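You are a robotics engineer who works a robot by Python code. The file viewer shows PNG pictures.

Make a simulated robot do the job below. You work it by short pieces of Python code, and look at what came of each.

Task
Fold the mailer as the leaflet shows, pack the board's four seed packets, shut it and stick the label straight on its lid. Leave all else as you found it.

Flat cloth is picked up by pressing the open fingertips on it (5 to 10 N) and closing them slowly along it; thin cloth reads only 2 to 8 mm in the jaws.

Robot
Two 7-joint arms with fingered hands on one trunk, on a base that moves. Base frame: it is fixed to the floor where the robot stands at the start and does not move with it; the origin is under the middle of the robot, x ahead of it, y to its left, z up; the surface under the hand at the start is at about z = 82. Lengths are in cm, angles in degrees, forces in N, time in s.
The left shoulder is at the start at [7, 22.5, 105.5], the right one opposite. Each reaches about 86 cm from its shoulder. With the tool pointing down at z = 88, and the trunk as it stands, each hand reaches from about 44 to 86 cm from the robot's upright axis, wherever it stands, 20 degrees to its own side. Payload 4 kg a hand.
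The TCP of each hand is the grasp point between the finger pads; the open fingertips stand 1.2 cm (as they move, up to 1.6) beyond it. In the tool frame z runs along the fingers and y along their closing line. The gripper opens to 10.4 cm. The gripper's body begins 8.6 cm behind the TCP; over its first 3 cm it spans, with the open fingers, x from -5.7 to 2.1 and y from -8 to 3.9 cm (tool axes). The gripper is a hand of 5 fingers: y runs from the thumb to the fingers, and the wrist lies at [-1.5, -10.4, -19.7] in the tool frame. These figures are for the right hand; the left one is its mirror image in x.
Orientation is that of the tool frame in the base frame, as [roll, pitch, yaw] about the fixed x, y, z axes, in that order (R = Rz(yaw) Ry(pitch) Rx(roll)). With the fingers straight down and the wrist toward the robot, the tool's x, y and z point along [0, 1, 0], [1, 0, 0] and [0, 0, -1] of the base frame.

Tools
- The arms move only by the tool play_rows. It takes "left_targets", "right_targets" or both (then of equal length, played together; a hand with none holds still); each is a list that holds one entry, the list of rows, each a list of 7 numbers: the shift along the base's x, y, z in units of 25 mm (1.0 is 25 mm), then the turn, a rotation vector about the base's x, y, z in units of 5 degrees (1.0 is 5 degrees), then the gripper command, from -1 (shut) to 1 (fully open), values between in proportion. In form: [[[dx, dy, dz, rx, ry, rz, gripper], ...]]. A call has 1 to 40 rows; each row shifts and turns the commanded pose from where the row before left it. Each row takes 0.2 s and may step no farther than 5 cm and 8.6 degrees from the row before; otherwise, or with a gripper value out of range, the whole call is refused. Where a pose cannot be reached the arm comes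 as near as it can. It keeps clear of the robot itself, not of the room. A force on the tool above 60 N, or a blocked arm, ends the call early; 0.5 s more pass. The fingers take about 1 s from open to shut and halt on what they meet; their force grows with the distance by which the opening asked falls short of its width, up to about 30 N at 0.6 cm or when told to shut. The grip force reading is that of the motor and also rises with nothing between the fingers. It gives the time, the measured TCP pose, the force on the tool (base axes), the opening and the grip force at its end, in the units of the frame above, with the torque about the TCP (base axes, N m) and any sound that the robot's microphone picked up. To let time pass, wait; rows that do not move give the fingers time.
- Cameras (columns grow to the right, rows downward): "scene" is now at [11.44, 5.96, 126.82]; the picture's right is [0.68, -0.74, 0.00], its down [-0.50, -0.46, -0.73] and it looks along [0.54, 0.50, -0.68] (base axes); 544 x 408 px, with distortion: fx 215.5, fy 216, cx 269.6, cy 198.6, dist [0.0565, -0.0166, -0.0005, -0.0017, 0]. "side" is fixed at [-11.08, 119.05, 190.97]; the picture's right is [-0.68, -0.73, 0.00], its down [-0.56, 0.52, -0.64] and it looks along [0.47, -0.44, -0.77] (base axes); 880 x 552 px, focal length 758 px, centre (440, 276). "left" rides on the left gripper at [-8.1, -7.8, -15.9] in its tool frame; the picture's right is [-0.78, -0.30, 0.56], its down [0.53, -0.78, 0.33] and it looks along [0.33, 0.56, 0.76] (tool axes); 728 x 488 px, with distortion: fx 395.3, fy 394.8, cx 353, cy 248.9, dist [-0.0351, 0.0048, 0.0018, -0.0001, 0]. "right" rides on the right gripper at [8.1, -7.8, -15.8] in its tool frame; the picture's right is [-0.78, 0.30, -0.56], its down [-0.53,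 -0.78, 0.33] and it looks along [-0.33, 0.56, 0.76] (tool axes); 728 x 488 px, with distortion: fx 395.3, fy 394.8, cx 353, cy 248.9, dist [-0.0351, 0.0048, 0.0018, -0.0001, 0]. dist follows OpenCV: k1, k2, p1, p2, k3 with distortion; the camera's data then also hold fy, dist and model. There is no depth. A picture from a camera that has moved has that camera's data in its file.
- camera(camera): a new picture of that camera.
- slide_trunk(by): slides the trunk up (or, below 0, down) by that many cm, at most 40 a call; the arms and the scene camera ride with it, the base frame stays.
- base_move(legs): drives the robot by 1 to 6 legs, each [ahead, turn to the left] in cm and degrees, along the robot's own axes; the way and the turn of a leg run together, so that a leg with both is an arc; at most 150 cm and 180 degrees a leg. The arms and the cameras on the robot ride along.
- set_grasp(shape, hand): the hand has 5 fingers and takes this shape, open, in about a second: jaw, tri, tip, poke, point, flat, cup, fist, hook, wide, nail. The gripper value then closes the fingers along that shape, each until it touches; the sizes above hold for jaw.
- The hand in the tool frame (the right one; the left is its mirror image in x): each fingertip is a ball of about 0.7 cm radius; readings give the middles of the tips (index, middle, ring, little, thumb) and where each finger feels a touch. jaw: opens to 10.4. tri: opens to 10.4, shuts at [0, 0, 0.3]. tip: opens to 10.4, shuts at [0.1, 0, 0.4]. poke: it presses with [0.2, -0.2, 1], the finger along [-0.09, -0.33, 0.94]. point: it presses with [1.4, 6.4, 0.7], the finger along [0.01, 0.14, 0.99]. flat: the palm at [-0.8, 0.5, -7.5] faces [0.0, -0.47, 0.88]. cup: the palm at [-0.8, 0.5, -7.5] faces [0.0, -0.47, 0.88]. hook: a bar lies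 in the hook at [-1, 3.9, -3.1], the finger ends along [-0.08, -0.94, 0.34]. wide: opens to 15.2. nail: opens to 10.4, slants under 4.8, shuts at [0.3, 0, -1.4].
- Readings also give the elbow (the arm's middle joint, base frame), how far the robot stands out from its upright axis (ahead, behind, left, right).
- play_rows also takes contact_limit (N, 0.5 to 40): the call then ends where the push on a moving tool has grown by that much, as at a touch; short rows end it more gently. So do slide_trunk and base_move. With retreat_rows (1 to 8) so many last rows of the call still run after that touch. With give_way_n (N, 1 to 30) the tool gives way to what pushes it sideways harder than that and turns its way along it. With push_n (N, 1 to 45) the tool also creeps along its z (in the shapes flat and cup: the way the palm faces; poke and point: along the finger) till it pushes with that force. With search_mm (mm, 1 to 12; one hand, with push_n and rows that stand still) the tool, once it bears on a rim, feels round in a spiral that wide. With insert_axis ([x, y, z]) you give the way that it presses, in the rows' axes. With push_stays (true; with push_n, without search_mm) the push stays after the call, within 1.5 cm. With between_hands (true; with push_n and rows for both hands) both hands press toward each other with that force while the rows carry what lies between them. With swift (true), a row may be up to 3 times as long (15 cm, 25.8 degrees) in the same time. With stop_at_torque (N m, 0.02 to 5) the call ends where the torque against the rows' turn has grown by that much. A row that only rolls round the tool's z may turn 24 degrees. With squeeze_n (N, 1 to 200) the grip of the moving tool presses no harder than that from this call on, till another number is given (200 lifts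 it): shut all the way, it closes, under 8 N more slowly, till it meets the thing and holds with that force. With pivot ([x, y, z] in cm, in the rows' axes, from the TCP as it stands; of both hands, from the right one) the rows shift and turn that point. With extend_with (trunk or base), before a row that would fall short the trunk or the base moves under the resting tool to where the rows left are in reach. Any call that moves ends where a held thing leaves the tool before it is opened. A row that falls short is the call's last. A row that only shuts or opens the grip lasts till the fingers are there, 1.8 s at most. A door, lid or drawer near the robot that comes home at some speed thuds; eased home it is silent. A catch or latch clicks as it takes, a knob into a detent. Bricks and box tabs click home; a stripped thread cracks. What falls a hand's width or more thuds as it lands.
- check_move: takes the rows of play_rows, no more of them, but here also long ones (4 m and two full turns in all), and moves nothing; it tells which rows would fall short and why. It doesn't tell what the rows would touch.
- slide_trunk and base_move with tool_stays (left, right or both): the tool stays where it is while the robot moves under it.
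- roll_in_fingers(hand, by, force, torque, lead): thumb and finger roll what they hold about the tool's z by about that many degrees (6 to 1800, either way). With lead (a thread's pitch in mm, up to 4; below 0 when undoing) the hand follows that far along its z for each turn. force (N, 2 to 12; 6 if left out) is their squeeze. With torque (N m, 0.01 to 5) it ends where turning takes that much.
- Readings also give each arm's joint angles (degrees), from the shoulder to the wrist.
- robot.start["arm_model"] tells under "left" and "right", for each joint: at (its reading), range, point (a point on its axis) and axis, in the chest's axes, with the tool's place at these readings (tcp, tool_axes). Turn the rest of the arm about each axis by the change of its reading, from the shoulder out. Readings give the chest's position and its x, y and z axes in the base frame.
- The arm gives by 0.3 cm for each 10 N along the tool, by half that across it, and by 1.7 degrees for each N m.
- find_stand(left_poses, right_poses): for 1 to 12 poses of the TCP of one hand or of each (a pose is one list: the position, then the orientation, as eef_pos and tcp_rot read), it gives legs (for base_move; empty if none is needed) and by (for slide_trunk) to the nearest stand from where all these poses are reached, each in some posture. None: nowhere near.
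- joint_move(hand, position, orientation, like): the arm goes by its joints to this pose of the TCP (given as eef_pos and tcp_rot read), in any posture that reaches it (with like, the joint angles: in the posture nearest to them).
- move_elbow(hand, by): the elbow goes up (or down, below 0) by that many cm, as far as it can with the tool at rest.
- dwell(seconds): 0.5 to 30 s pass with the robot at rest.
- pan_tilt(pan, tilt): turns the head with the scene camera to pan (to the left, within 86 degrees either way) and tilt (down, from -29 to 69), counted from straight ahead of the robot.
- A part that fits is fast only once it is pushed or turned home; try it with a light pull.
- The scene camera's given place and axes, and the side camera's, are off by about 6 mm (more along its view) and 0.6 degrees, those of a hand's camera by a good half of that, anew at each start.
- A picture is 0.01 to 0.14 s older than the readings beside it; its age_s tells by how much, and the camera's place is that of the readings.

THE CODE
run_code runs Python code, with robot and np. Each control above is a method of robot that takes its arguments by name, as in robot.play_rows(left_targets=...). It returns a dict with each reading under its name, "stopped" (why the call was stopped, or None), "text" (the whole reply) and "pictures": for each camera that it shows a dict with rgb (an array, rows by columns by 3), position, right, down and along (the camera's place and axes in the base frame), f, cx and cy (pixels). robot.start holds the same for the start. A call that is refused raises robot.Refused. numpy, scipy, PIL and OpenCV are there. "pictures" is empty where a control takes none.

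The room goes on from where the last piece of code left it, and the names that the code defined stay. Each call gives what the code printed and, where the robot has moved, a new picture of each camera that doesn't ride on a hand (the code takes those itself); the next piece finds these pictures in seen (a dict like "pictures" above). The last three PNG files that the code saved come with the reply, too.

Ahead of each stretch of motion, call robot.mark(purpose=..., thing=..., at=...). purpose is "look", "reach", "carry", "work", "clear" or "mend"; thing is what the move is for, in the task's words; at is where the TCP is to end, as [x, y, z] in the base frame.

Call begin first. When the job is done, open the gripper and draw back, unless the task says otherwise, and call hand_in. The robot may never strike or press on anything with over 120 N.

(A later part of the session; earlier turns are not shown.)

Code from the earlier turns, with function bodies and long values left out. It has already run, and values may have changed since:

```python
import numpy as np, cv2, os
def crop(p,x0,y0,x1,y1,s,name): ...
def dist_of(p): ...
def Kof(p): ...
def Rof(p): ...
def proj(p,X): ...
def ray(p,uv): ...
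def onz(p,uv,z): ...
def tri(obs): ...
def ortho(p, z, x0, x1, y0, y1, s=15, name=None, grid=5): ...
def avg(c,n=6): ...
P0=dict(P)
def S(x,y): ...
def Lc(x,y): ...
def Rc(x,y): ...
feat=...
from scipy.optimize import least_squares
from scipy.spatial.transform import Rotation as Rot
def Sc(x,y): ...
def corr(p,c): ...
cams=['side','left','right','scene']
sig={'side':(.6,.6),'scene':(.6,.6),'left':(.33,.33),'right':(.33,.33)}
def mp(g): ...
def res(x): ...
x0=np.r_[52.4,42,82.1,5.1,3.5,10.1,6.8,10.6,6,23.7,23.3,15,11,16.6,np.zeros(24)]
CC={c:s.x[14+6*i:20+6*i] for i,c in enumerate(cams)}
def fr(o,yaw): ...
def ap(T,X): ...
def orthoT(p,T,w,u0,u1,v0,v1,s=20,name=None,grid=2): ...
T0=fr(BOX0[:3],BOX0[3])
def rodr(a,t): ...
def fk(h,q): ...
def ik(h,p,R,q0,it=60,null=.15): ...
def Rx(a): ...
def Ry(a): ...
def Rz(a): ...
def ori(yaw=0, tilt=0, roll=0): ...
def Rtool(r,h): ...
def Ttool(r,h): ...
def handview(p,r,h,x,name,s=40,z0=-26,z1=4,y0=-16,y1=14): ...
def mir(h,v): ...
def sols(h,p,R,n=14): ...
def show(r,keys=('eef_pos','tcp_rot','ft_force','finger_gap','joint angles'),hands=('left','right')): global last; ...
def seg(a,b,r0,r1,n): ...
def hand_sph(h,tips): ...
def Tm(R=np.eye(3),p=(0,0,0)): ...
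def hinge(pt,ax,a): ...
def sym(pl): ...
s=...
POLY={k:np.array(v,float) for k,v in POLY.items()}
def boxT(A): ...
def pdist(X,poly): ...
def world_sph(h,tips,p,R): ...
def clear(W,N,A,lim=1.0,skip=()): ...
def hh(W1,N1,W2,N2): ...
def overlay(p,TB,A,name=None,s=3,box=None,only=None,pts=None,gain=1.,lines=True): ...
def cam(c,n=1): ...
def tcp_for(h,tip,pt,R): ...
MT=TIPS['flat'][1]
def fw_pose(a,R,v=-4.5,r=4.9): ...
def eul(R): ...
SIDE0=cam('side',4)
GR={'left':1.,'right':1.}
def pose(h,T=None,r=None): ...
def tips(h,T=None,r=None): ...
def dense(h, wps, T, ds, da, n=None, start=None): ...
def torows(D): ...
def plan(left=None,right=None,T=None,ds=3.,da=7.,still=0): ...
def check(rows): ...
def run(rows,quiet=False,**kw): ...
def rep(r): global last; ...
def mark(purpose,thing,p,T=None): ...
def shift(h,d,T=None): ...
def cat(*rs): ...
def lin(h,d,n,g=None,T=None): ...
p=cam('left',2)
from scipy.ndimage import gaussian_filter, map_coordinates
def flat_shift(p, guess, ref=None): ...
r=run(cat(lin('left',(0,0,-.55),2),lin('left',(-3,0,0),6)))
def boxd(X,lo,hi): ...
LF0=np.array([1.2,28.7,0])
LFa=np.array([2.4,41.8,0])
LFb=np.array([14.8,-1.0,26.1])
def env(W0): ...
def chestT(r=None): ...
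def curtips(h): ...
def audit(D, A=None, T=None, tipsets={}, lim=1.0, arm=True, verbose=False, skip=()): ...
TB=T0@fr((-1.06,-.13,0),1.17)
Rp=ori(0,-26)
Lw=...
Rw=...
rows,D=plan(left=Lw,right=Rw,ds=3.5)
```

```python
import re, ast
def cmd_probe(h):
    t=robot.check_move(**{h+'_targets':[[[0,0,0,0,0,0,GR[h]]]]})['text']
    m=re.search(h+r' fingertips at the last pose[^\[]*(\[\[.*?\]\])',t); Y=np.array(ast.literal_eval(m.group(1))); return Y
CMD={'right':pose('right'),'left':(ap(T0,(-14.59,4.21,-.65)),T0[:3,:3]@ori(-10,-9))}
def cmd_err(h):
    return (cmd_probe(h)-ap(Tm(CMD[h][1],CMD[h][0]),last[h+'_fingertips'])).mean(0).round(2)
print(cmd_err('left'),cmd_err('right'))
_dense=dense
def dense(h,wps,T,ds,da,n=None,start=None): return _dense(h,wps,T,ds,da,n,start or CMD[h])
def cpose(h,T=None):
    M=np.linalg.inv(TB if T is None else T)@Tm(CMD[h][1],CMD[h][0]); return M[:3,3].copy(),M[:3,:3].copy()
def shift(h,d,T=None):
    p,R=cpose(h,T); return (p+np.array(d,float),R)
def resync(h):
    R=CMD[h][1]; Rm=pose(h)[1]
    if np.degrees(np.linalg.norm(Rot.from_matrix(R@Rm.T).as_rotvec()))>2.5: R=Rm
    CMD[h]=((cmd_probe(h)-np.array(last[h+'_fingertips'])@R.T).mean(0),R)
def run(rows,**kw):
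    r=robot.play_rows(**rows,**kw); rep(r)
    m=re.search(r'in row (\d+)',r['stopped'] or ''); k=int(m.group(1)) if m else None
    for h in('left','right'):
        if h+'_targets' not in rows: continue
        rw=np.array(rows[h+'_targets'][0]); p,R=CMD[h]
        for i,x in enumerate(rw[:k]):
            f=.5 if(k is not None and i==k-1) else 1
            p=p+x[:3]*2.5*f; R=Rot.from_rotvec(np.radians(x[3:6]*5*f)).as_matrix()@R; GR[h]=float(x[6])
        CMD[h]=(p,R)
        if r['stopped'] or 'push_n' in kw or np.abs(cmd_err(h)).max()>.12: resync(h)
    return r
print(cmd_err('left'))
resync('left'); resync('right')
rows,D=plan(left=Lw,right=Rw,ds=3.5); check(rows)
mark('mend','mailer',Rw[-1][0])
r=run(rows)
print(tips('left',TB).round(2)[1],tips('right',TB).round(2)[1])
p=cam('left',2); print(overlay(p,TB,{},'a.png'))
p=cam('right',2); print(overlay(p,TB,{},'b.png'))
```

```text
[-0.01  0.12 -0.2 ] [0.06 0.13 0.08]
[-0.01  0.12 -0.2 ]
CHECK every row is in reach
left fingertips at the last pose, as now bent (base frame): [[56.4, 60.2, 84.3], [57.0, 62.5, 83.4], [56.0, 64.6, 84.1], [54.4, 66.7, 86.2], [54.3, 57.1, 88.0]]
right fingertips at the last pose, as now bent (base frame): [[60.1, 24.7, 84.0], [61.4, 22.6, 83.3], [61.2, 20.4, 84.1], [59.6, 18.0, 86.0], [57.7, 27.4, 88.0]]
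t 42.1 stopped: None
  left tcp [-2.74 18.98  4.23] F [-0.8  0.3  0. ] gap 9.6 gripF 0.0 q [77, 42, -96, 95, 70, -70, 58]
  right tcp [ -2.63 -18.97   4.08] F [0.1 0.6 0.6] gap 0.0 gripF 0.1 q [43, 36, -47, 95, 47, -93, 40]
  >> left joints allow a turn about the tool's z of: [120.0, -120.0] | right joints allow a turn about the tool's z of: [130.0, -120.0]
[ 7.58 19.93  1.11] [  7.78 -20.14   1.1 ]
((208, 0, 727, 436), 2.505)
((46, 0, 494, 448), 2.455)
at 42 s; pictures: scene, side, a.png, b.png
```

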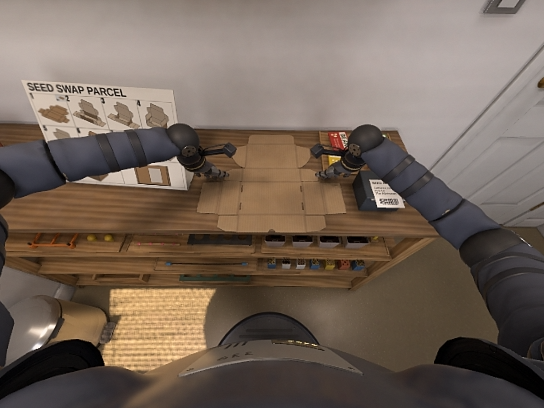

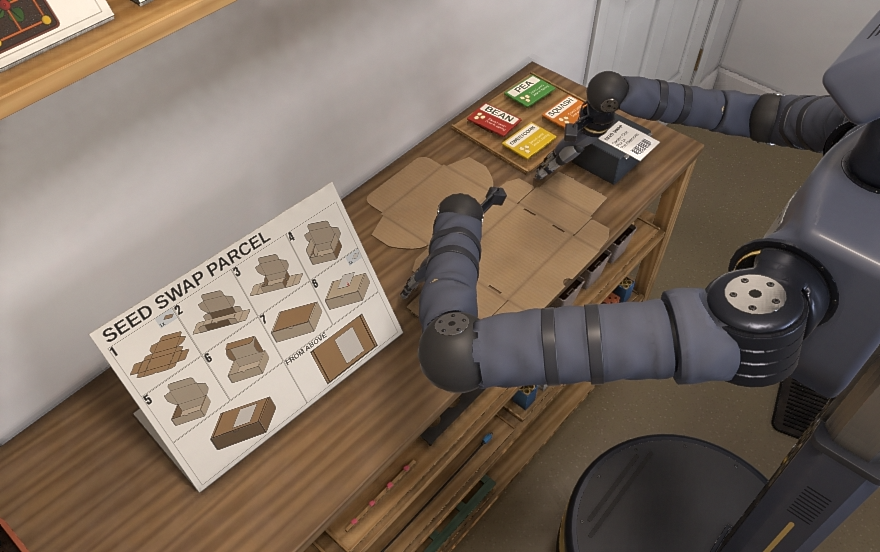

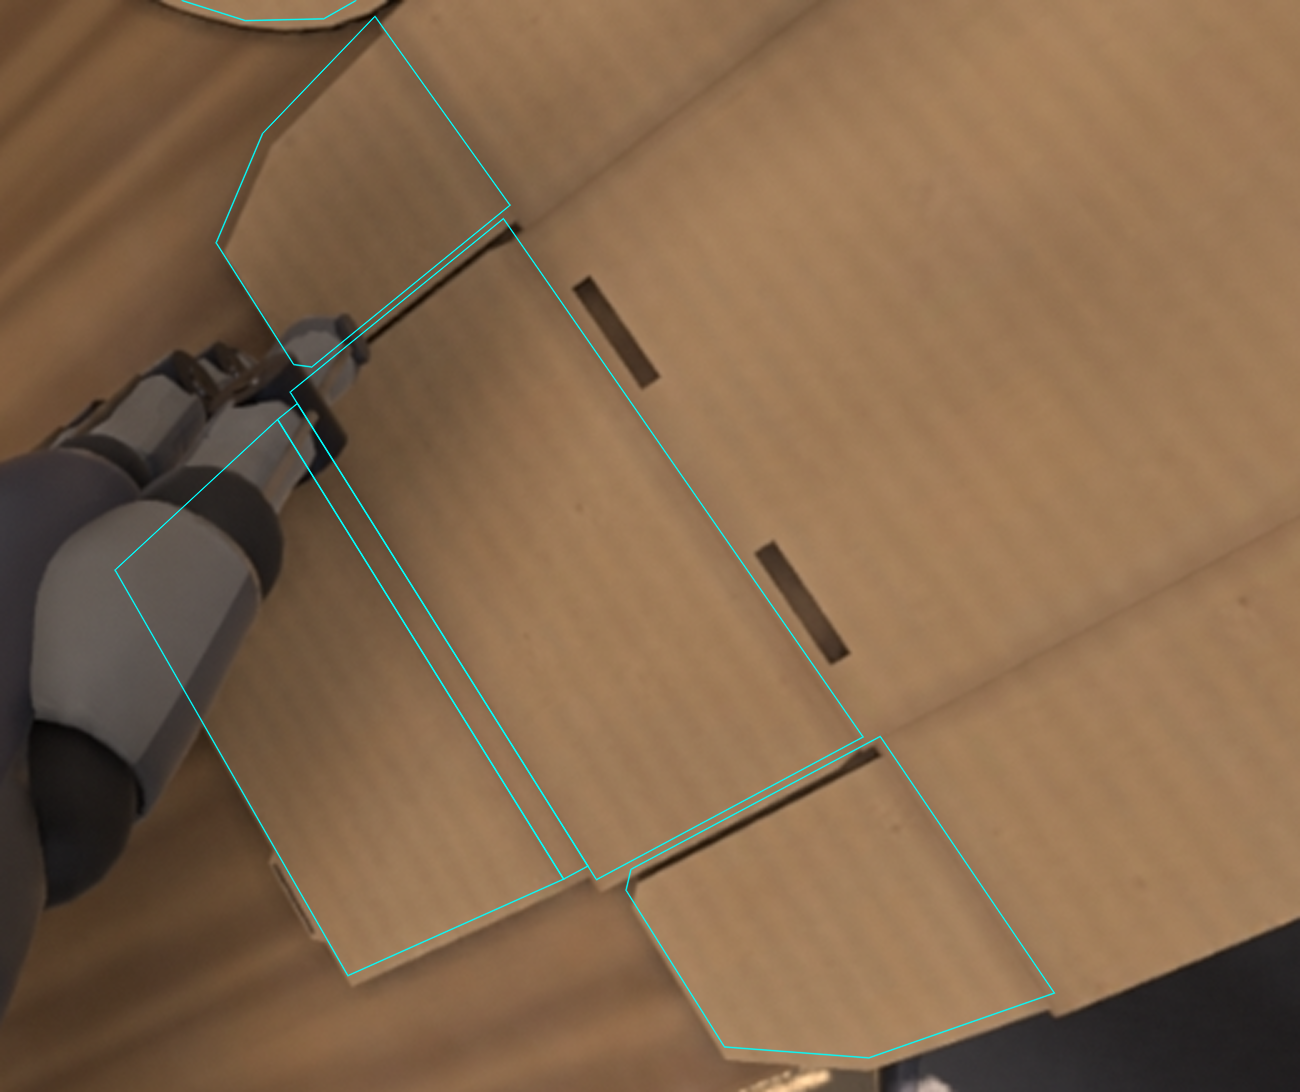

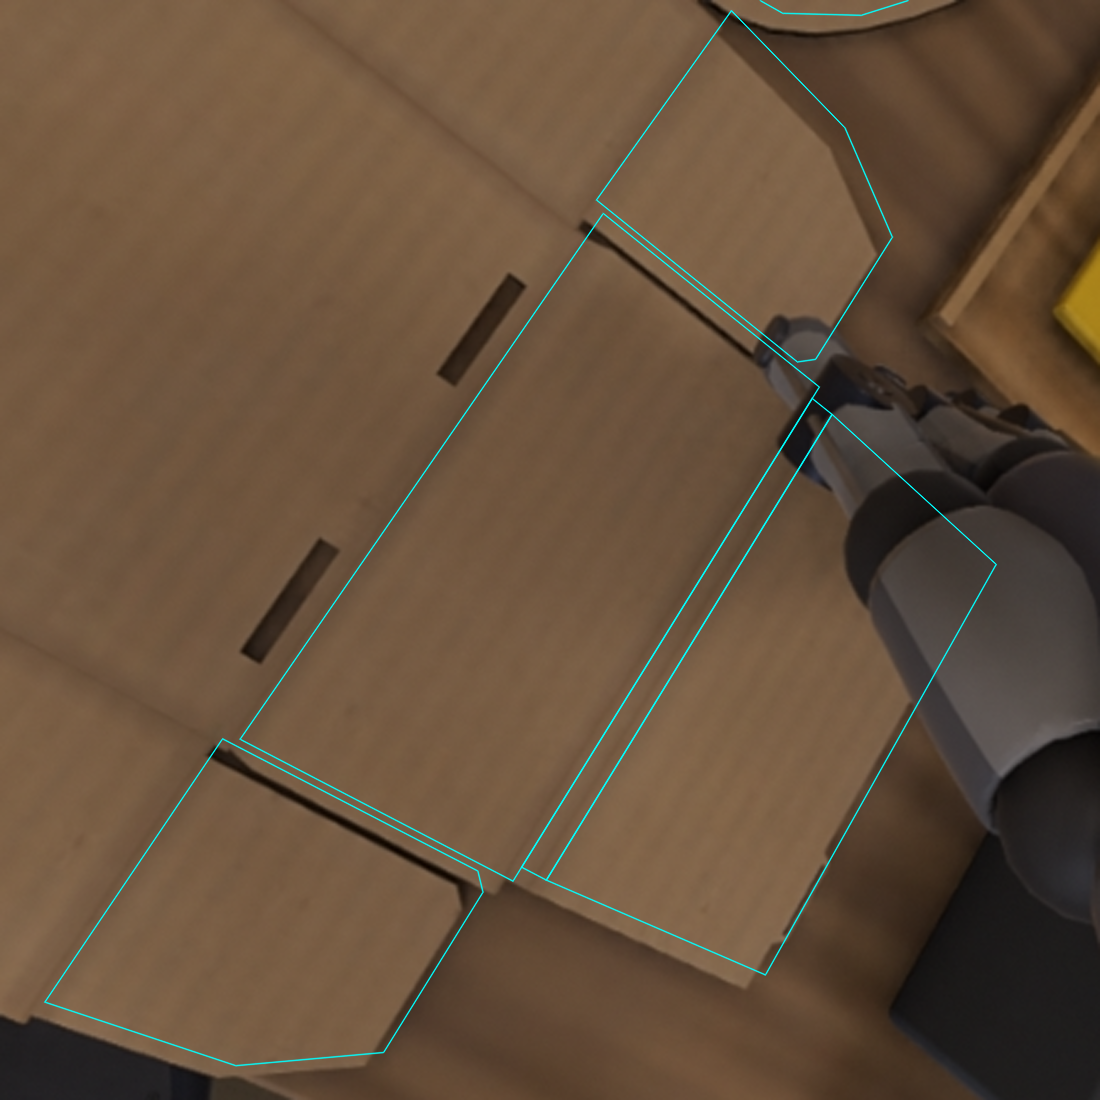

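```python
def tipgoal(h,tip,pt,T=None,R=None):
    p,R0=cpose(h,T); R=R0 if R is None else R
    return (tcp_for(h,tip,pt,R),R)
a,_=plan(left=[shift('left',(0,0,-.8))],right=[shift('right',(0,0,-.8))],ds=.4)
mark('reach','mailer',shift('right',(0,0,-.8))[0])
r=run(a)
print(tips('left',T0).round(2)[1],tips('right',T0).round(2)[1])
dl=-3.0-tips('left',T0)[1,0]; dr=-3.0-tips('right',T0)[1,0]
if r['left_ft_force'][2]<8 and r['right_ft_force'][2]<8:
    a,_=plan(left=[shift('left',(dl,0,0),T0)],right=[shift('right',(dr,0,0),T0)],T=T0,ds=.8)
    mark('work','mailer',shift('right',(dr,0,0),T0)[0],T0)
    r=run(a)
    print(tips('left',T0).round(2)[1],tips('right',T0).round(2)[1])
TB=T0@Tm(p=(-9.6,0,0))
p=cam('left',2); print(overlay(p,TB,{},'a.png'))
p=cam('right',2); print(overlay(p,TB,{},'b.png'))
```

```text
t 43.0 stopped: None
  left tcp [-2.62 18.88  3.48] F [0.3 0.3 0.6] gap 9.6 gripF 0.0 q [76, 41, -97, 94, 69, -69, 58]
  right tcp [ -2.64 -18.98   3.3 ] F [0.1 0.5 1.1] gap 0.0 gripF 0.1 q [42, 36, -48, 95, 46, -92, 40]
  >> left_touch: [-, [0.98, 10.92, -1.38], -, -, -] | right_touch: [-, [-1.1, 10.84, -1.34], -, -, -] | left joints allow a turn about the tool's z of: [120.0, -120.0] | right joints allow a turn about the tool's z of: [130.0, -120.0]
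[ 6.24 19.88  0.4 ] [  7.14 -20.14   0.35]
t 46.0 stopped: None
  left tcp [-11.98  19.31   3.47] F [ 0.1 -0.2  1.8] gap 9.6 gripF 0.1 q [74, 50, -99, 115, 61, -72, 71]
  right tcp [-12.9  -18.85   3.3 ] F [-0.   0.7  0.6] gap 0.0 gripF 0.1 q [32, 45, -47, 117, 46, -95, 52]
  >> left_touch: [-, [1.03, 10.71, -1.4], -, -, -] | right_touch: [-, [-1.07, 10.71, -1.38], -, -, -] | left joints allow a turn about the tool's z of: [210.0, -140.0] | right joints allow a turn about the tool's z of: [120.0, -210.0]
[-3.08 20.25  0.43] [ -3.18 -20.02   0.47]
((197, 0, 629, 426), 2.582)
((54, 0, 512, 430), 2.558)
at 46 s; pictures: scene, side, a.png, b.png
```

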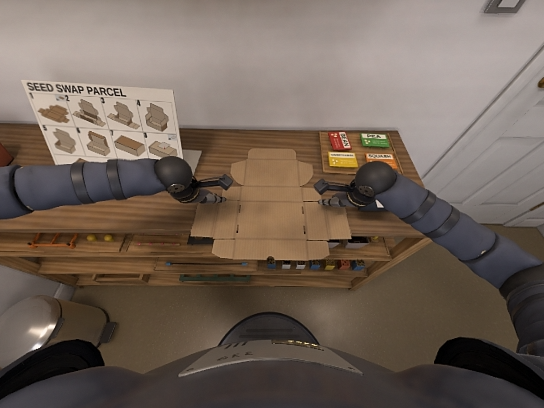

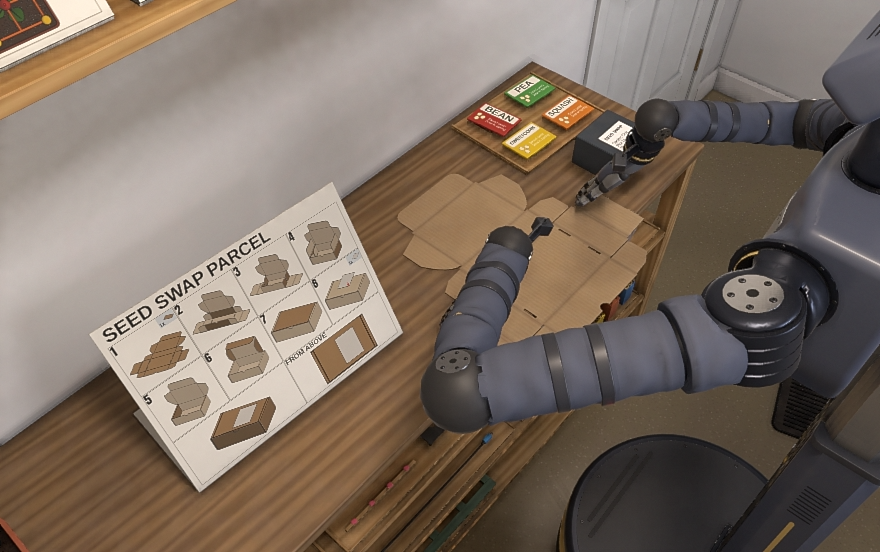

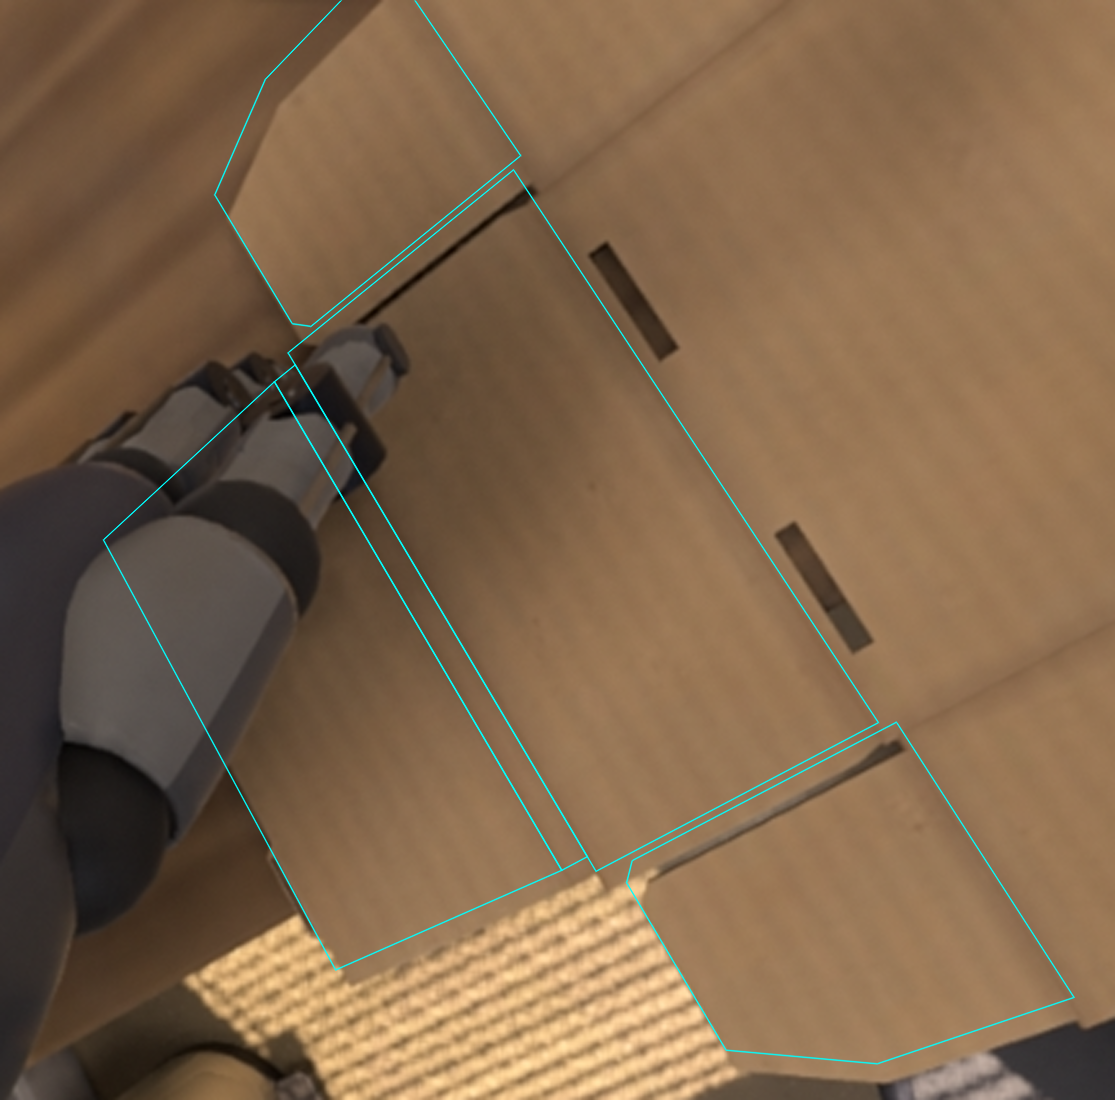

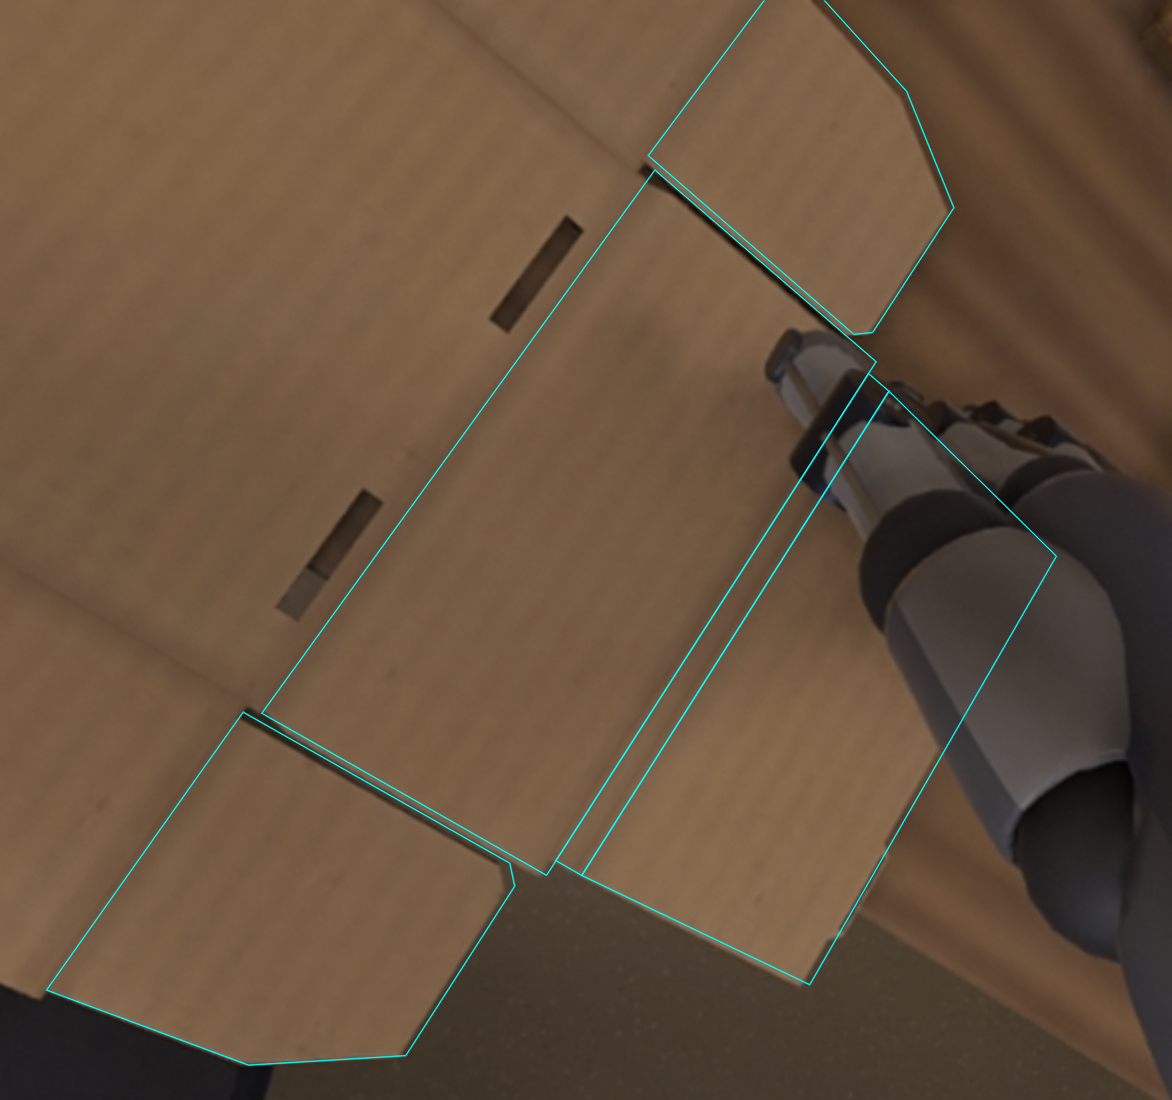

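```python
P1={c:avg(c,2) for c in cams}
def U(box,s): return lambda x,y:(box[0]+(x+.5)/s-.5,box[1]+(y+.5)/s-.5)
fl=U((197,0),2.582); frr=U((54,0),2.558)
feat1={'slotLB':[('left',fl(633,301))],'slotLF':[('left',fl(824,587))],'cLB':[('left',fl(537,189))],'cLF':[('left',fl(903,745))],'innerLF':[('left',fl(347,985))],'earLF':[('left',fl(735,1069))],
'slotRB':[('right',frr(536,274))],'slotRF':[('right',frr(329,554))],'cRB':[('right',frr(640,168))],'cRF':[('right',frr(243,710))],'innerRF':[('right',frr(803,986))],'earRF':[('right',frr(400,1054))],'earRB':[('right',frr(945,210))]}
xs=flat_shift(corr(P1['side'],CC['side']),-9.6); print(xs)
def res2(x):
    d=mp(x[4:14]); r=[]
    for PP,ft,T,sg in((P0,feat,fr(x[:3],x[3]),.6),(P1,feat1,fr(x[:3],x[3])@fr((x[38],x[39],0),x[40]),1.2)):
        C={c:corr(PP[c],x[14+6*i:20+6*i]) for i,c in enumerate(cams)}
        for k,o in ft.items():
            X=ap(T,(*d[k],0))
            for c,uv in o: r+=list((proj(C[c],X)-uv)/sg)
    for i,c in enumerate(cams): r+=list(x[14+6*i:17+6*i]/sig[c][0]*1.7)+list(x[17+6*i:20+6*i]/sig[c][1]*1.7)
    r+=[(x[2]-82.12)/.04,*((x[38:41]-xs)/[.1,.1,.3])]
    return np.array(r)
s2=least_squares(res2,np.r_[s.x,xs]); x=s2.x
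print(x[:14].round(2),x[38:].round(2),np.sqrt(np.mean(s2.fun**2)))
CC={c:x[14+6*i:20+6*i] for i,c in enumerate(cams)}; print({c:v.round(2) for c,v in CC.items()})
TB=fr(x[:3],x[3])@fr((x[38],x[39],0),x[40]); print((np.linalg.inv(T0)@TB).round(3))
p=cam('scene',3); print(overlay(p,TB,{},'a.png'))
p=cam('side',2); print(overlay(p,TB,{},'b.png'))
```

```text
[-9.68851512  0.03658623  0.0425343 ]
Traceback (most recent call last):
  File "code23", line 18, in <module>
    s2=least_squares(res2,np.r_[s.x,xs]); x=s2.x
                                ^^^
AttributeError: 'int' object has no attribute 'x'
at 46 s; pictures: none, as the robot has not moved
```

```python
s2=least_squares(res2,np.r_[x0,xs]); x=s2.x
print(x[:14].round(2),x[38:].round(2),np.sqrt(np.mean(s2.fun**2)))
CC={c:x[14+6*i:20+6*i] for i,c in enumerate(cams)}; print({c:v.round(2) for c,v in CC.items()})
TB=fr(x[:3],x[3])@fr((x[38],x[39],0),x[40]); print((np.linalg.inv(T0)@TB).round(3))
p=cam('scene',3); print(overlay(p,TB,{},'a.png'))
p=cam('side',2); print(overlay(p,TB,{},'b.png'))
```

```text
[52.28 41.95 82.13  5.47  3.47 10.14  6.79 10.56  6.01 23.81 23.09 15.09
 11.07 16.64] [-9.82  0.08  0.24] 0.6122316391080977
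{'side': array([-0.06, -0.14,  0.47,  0.02, -0.08, -0.02]), 'left': array([ 0.01,  0.11, -0.2 ,  0.26, -0.  ,  0.08]), 'right': array([-0.07,  0.19, -0.03, -0.22, -0.1 , -0.15]), 'scene': array([ 0.07, -0.12,  0.52,  0.05, -0.13, -0.1 ])}
[[ 1.00e+00 -4.00e-03  0.00e+00 -1.01e+01]
 [ 4.00e-03  1.00e+00  0.00e+00  1.05e-01]
 [ 0.00e+00  0.00e+00  1.00e+00  4.00e-03]
 [ 0.00e+00  0.00e+00  0.00e+00  1.00e+00]]
((174, 132, 367, 276), 6)
((379, 157, 661, 385), 4.61)
at 46 s; pictures: a.png, b.png
```

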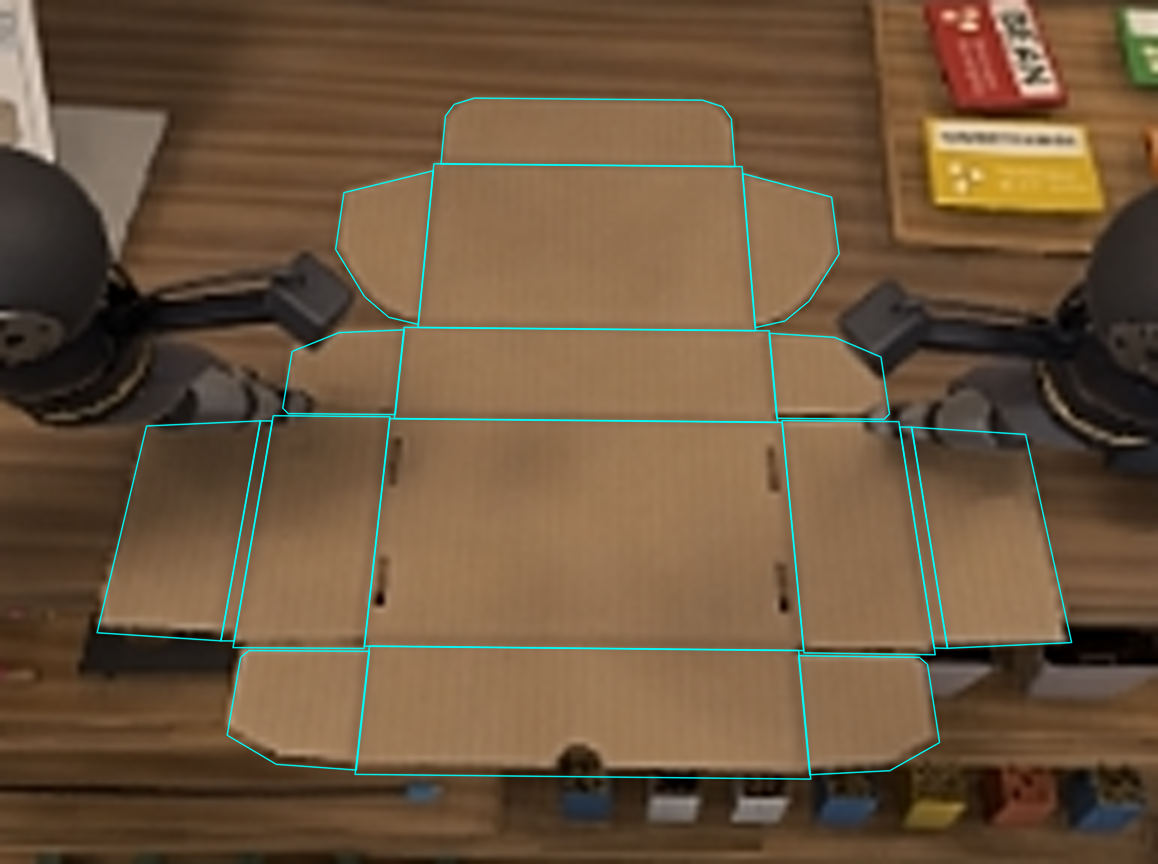

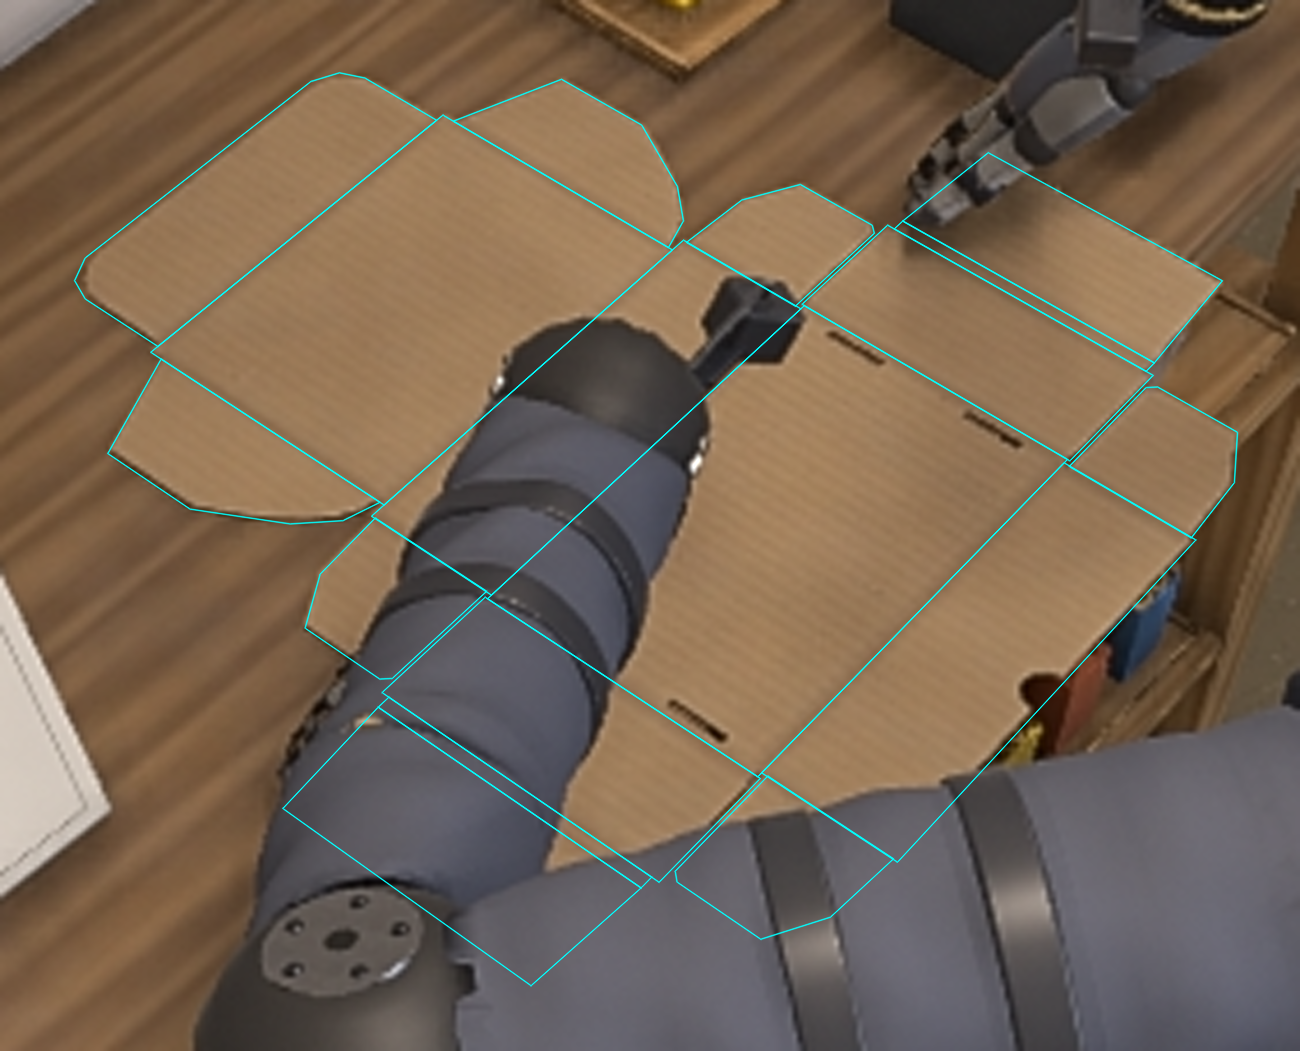

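```python
Rh=ori(-10,-32); HP=np.array([1.8,3.8,0])
Lw=[(tcp_for('left',MT,(7.2,18.5,2.6),Rp),Rp),(tcp_for('left',MT,HP+(.4,1.5,2.2),Rh),Rh),(tcp_for('left',MT,HP+(0,0,.42),Rh),Rh)]
Rr=ori(35,24); p0=fw_pose(0,Rr)
Rw=[(tcp_for('right',MT,(7,-19.6,2.8),Rp),Rp),(tcp_for('right',MT,(-9,-13,3.5),ori(20,0)),ori(20,0)),(tcp_for('right',MT,(-15.3,-7.5,1.5),ori(31,17)),ori(31,17)),(tcp_for('right',MT,(-15.3,-6,-1.6),Rr),Rr),(p0+(-1,0,-.8),Rr),(p0+(0,0,-.6),Rr)]
rows,D=plan(left=Lw,right=Rw,ds=3.); audit(D,{},lim=1.5); check(rows)
mark('reach','mailer',Rw[-1][0])
r=run(rows)
print(tips('left',TB).round(2)[1],tips('right',TB).round(2)[1])
```

```text
rows 13 {'left table': (-0.13, 'middle', 0), 'left earBL': (1.07, 'index', 0), 'left sideL': (0.69, 'index', 0), 'left topL': (0.63, 'index', 0), 'left innerL': (0.2, 'middle', 0), 'right table': (-0.03, 'middle', 0), 'right sideR': (0.72, 'index', 0), 'right topR': (0.48, 'index', 0), 'right innerR': (0.05, 'middle', 0), 'right reach': (-16.53, '[5.0, 63.0, -70.0, 143.0, -11.0, -70.0, 66.0]', 7), 'right front': (0.27, 'ring', 13), 'left base': (-0.28, 'middle', 13), 'right earFR': (1.13, 'little', 13)}
CHECK right hand would fall short: row 6, 7 (row 6: joint 4 at its end (1 is at the shoulder); short by 2.9 cm and 6.0 degrees; another posture of the arm reaches the last pose; with extend_with the robot looks for a place from which the rows are in reach)
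left fingertips at the last pose, as now bent (base frame): [[43.3, 42.8, 83.6], [44.0, 45.1, 82.5], [43.7, 47.3, 83.4], [42.8, 49.6, 85.6], [41.0, 40.2, 87.5]]
right fingertips at the last pose, as now bent (base frame): [[29.0, 36.3, 79.4], [31.3, 35.5, 79.8], [32.2, 33.2, 79.8], [31.6, 29.8, 79.7], [23.8, 35.7, 80.3]]
t 47.6 stopped: None
  left tcp [-4.99 12.5   5.91] F [ 0.5  0.1 -0.5] gap 9.6 gripF 0.1 q [77, 41, -98, 116, 66, -78, 74]
  right tcp [-14.36 -16.51   2.67] F [-1.2  0.8 -0.2] gap 0.0 gripF 0.1 q [13, 57, -55, 144, 16, -80, 59]
  >> right hand out of reach, approached as far as the arm can: row 6 (row 6: joint 4 at its end (1 is at the shoulder); short by 3.0 cm and 6.0 degrees) | left joints allow a turn about the tool's z of: [210.0, -140.0] | right joints allow a turn about the tool's z of: [0.0, -260.0]
[ 4.76 12.66  2.18] [ -3.65 -14.83   3.07]
at 48 s; pictures: scene, side
```

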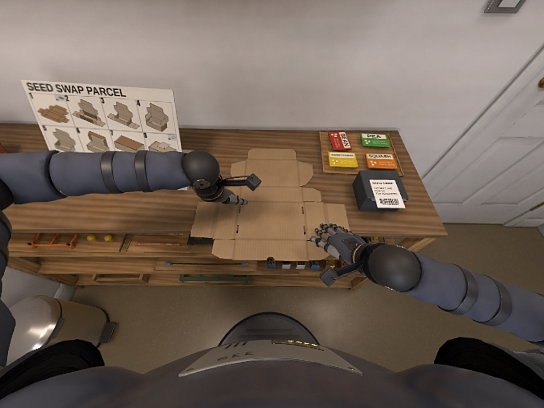

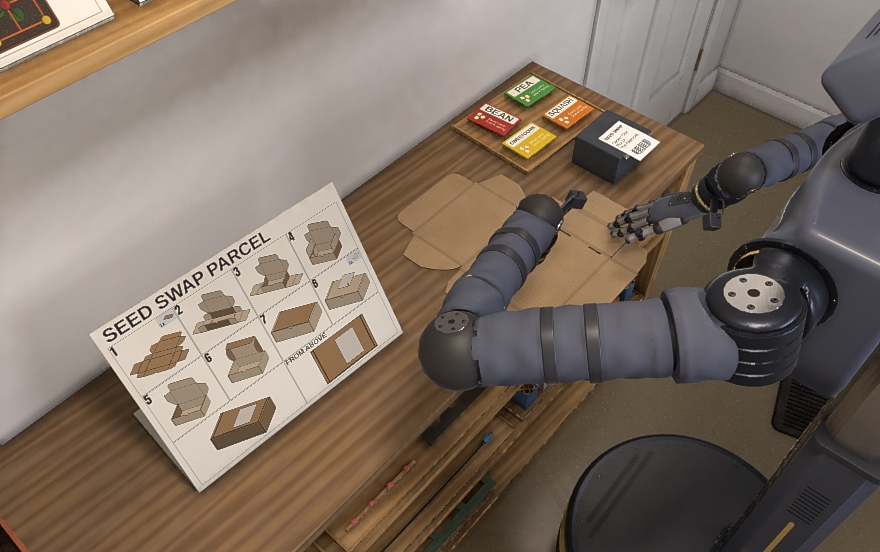

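```python
def ok(rows):
    try: t=robot.check_move(**rows)['text']
    except robot.Refused as e: print('REFUSED',e); return False
    if not t.startswith('every row is in reach'): print('CHECK',t.split('\n')[0]); return False
    return True
def go(rows,**kw):
    if not ok(rows): raise RuntimeError('not moved')
    return run(rows,**kw)
print(cmd_err('left'),cmd_err('right'),[np.degrees(np.linalg.norm(Rot.from_matrix(CMD[h][1]@pose(h)[1].T).as_rotvec())).round(1) for h in CMD])
CMD={h:pose(h) for h in CMD}
print(cmd_err('left'),cmd_err('right'))
Lw=Lw[1:]
Rw=[(tcp_for('right',MT,(-7.5,-12.5,2.8),ori(28,12)),ori(28,12)),(tcp_for('right',MT,(-15.3,-7.5,1.5),ori(37,27)),ori(37,27)),(tcp_for('right',MT,(-15.3,-6,-1.6),Rr),Rr),(p0+(-1,0,-.8),Rr),(p0+(0,0,-.6),Rr)]
rows,D=plan(left=Lw,right=Rw,ds=2.5); audit(D,{},lim=1.5)
r=go(rows)
print(tips('left',TB).round(2)[1],tips('right',TB).round(2)[1])
```

```text
[ 0. -0.  0.] [ 0. -0. -0.] [np.float64(0.0), np.float64(0.0)]
[-0.15 -0.11  0.03] [ 0.11 -0.03  0.08]
rows 10 {'left sideL': (1.44, 'middle', 2), 'right reach': (-3.26, '[7.0, 61.0, -57.0, 143.0, 6.0, -70.0, 60.0]', 1), 'left base': (-0.46, 'middle', 10), 'right front': (0.27, 'ring', 10), 'right earFR': (1.13, 'little', 10), 'left table': (-0.29, 'middle', 10)}
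t 50.2 stopped: None
  left tcp [-8.27  4.43  4.63] F [-1.5  2.1  4.9] gap 9.6 gripF 0.1 q [75, 27, -99, 113, 66, -80, 80]
  right tcp [-19.48  -8.74  -8.26] F [ 0.3 -0.5  0.6] gap 0.0 gripF 0.1 q [-17, 49, -59, 120, -61, -31, 83]
  >> left_touch: [-, [1.26, 10.68, -1.26], -, -, -] | left joints allow a turn about the tool's z of: [210.0, -130.0] | right joints allow a turn about the tool's z of: [120.0, -100.0]
[1.44 3.99 0.53] [-11.61  -4.44  -2.18]
at 50 s; pictures: scene, side
```

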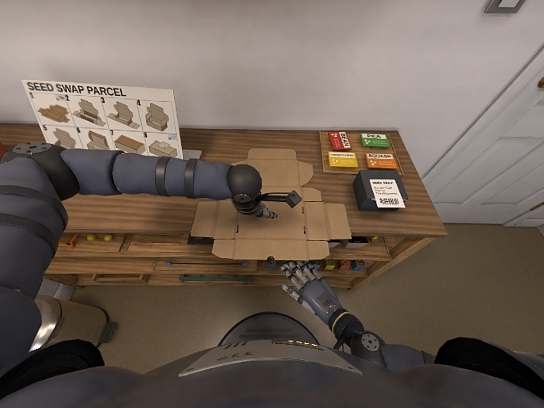

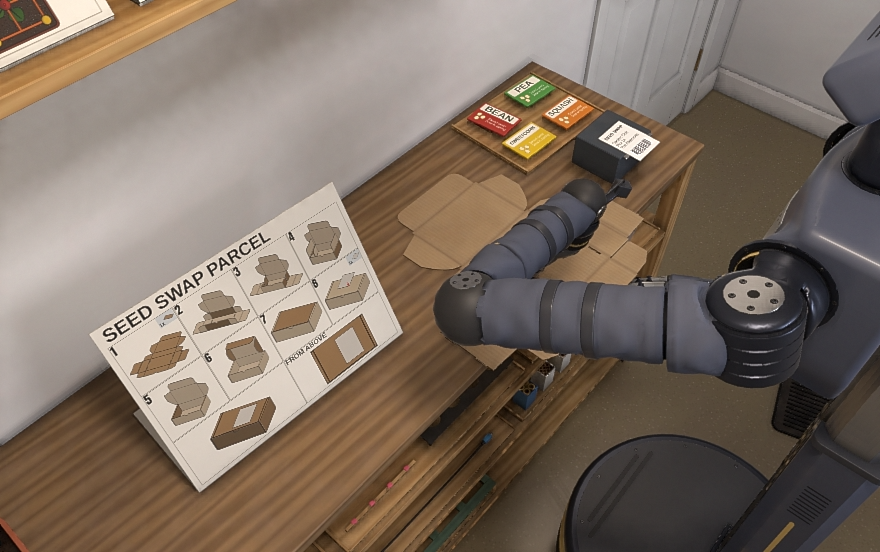

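```python
def fwR(a): return ori(35,np.interp(a,[0,30,60,90,110,130],[24,24,22,18,15,12]))
Rw=[(fw_pose(a,fwR(a)),fwR(a)) for a in range(0,71,10)]
a0,_=plan(left=[shift('left',(0,0,-.15))],ds=.2)
rows,D=plan(right=Rw,ds=.8,still=3)
mark('work','mailer',Rw[-1][0])
run(a0)
r=go(rows)
A={'front':70}
p=cam('scene',2); print(overlay(p,TB,A,'a.png'))
p=cam('left',2); print(overlay(p,TB,A,'b.png'))
p=cam('right',2); print(overlay(p,TB,A,'c.png'))
```

```text
t 50.9 stopped: None
  left tcp [-8.3   4.45  4.22] F [-0.5 -0.7  0.9] gap 9.6 gripF 0.1 q [75, 27, -99, 113, 66, -80, 79]
  right tcp [-19.44  -8.78  -8.26] F [ 0.8 -0.3  0. ] gap 0.0 gripF 0.2 q [-17, 49, -59, 120, -61, -31, 83]
  >> left_touch: [-, [0.8, 11.31, -2.16], -, -, -] | left joints allow a turn about the tool's z of: [210.0, -130.0]
t 54.0 stopped: None
  left tcp [-7.76  4.16  5.05] F [ 2.4  0.7 16.1] gap 9.6 gripF 0.1 q [75, 27, -99, 115, 63, -80, 80]
  right tcp [-17.98  -8.99  -1.6 ] F [-1.8 -0.6 -5.7] gap 0.0 gripF 0.1 q [-10, 55, -62, 135, -37, -42, 65]
  >> left_mean force: [2.55, -0.86, 13.93] | left_touch: [-, [1.13, 10.91, -1.83], -, -, -] | right_mean force: [-2.8, -1.12, -4.75] | right_touch: [-, -, [-3.47, 9.49, -4.71], -, -] | right joints allow a turn about the tool's z of: [120.0, -90.0]
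((174, 132, 367, 255), 6)
((26, 0, 728, 460), 1.852)
((195, 0, 609, 447), 2.461)
at 54 s; pictures: scene, side, a.png, b.png, c.png
```

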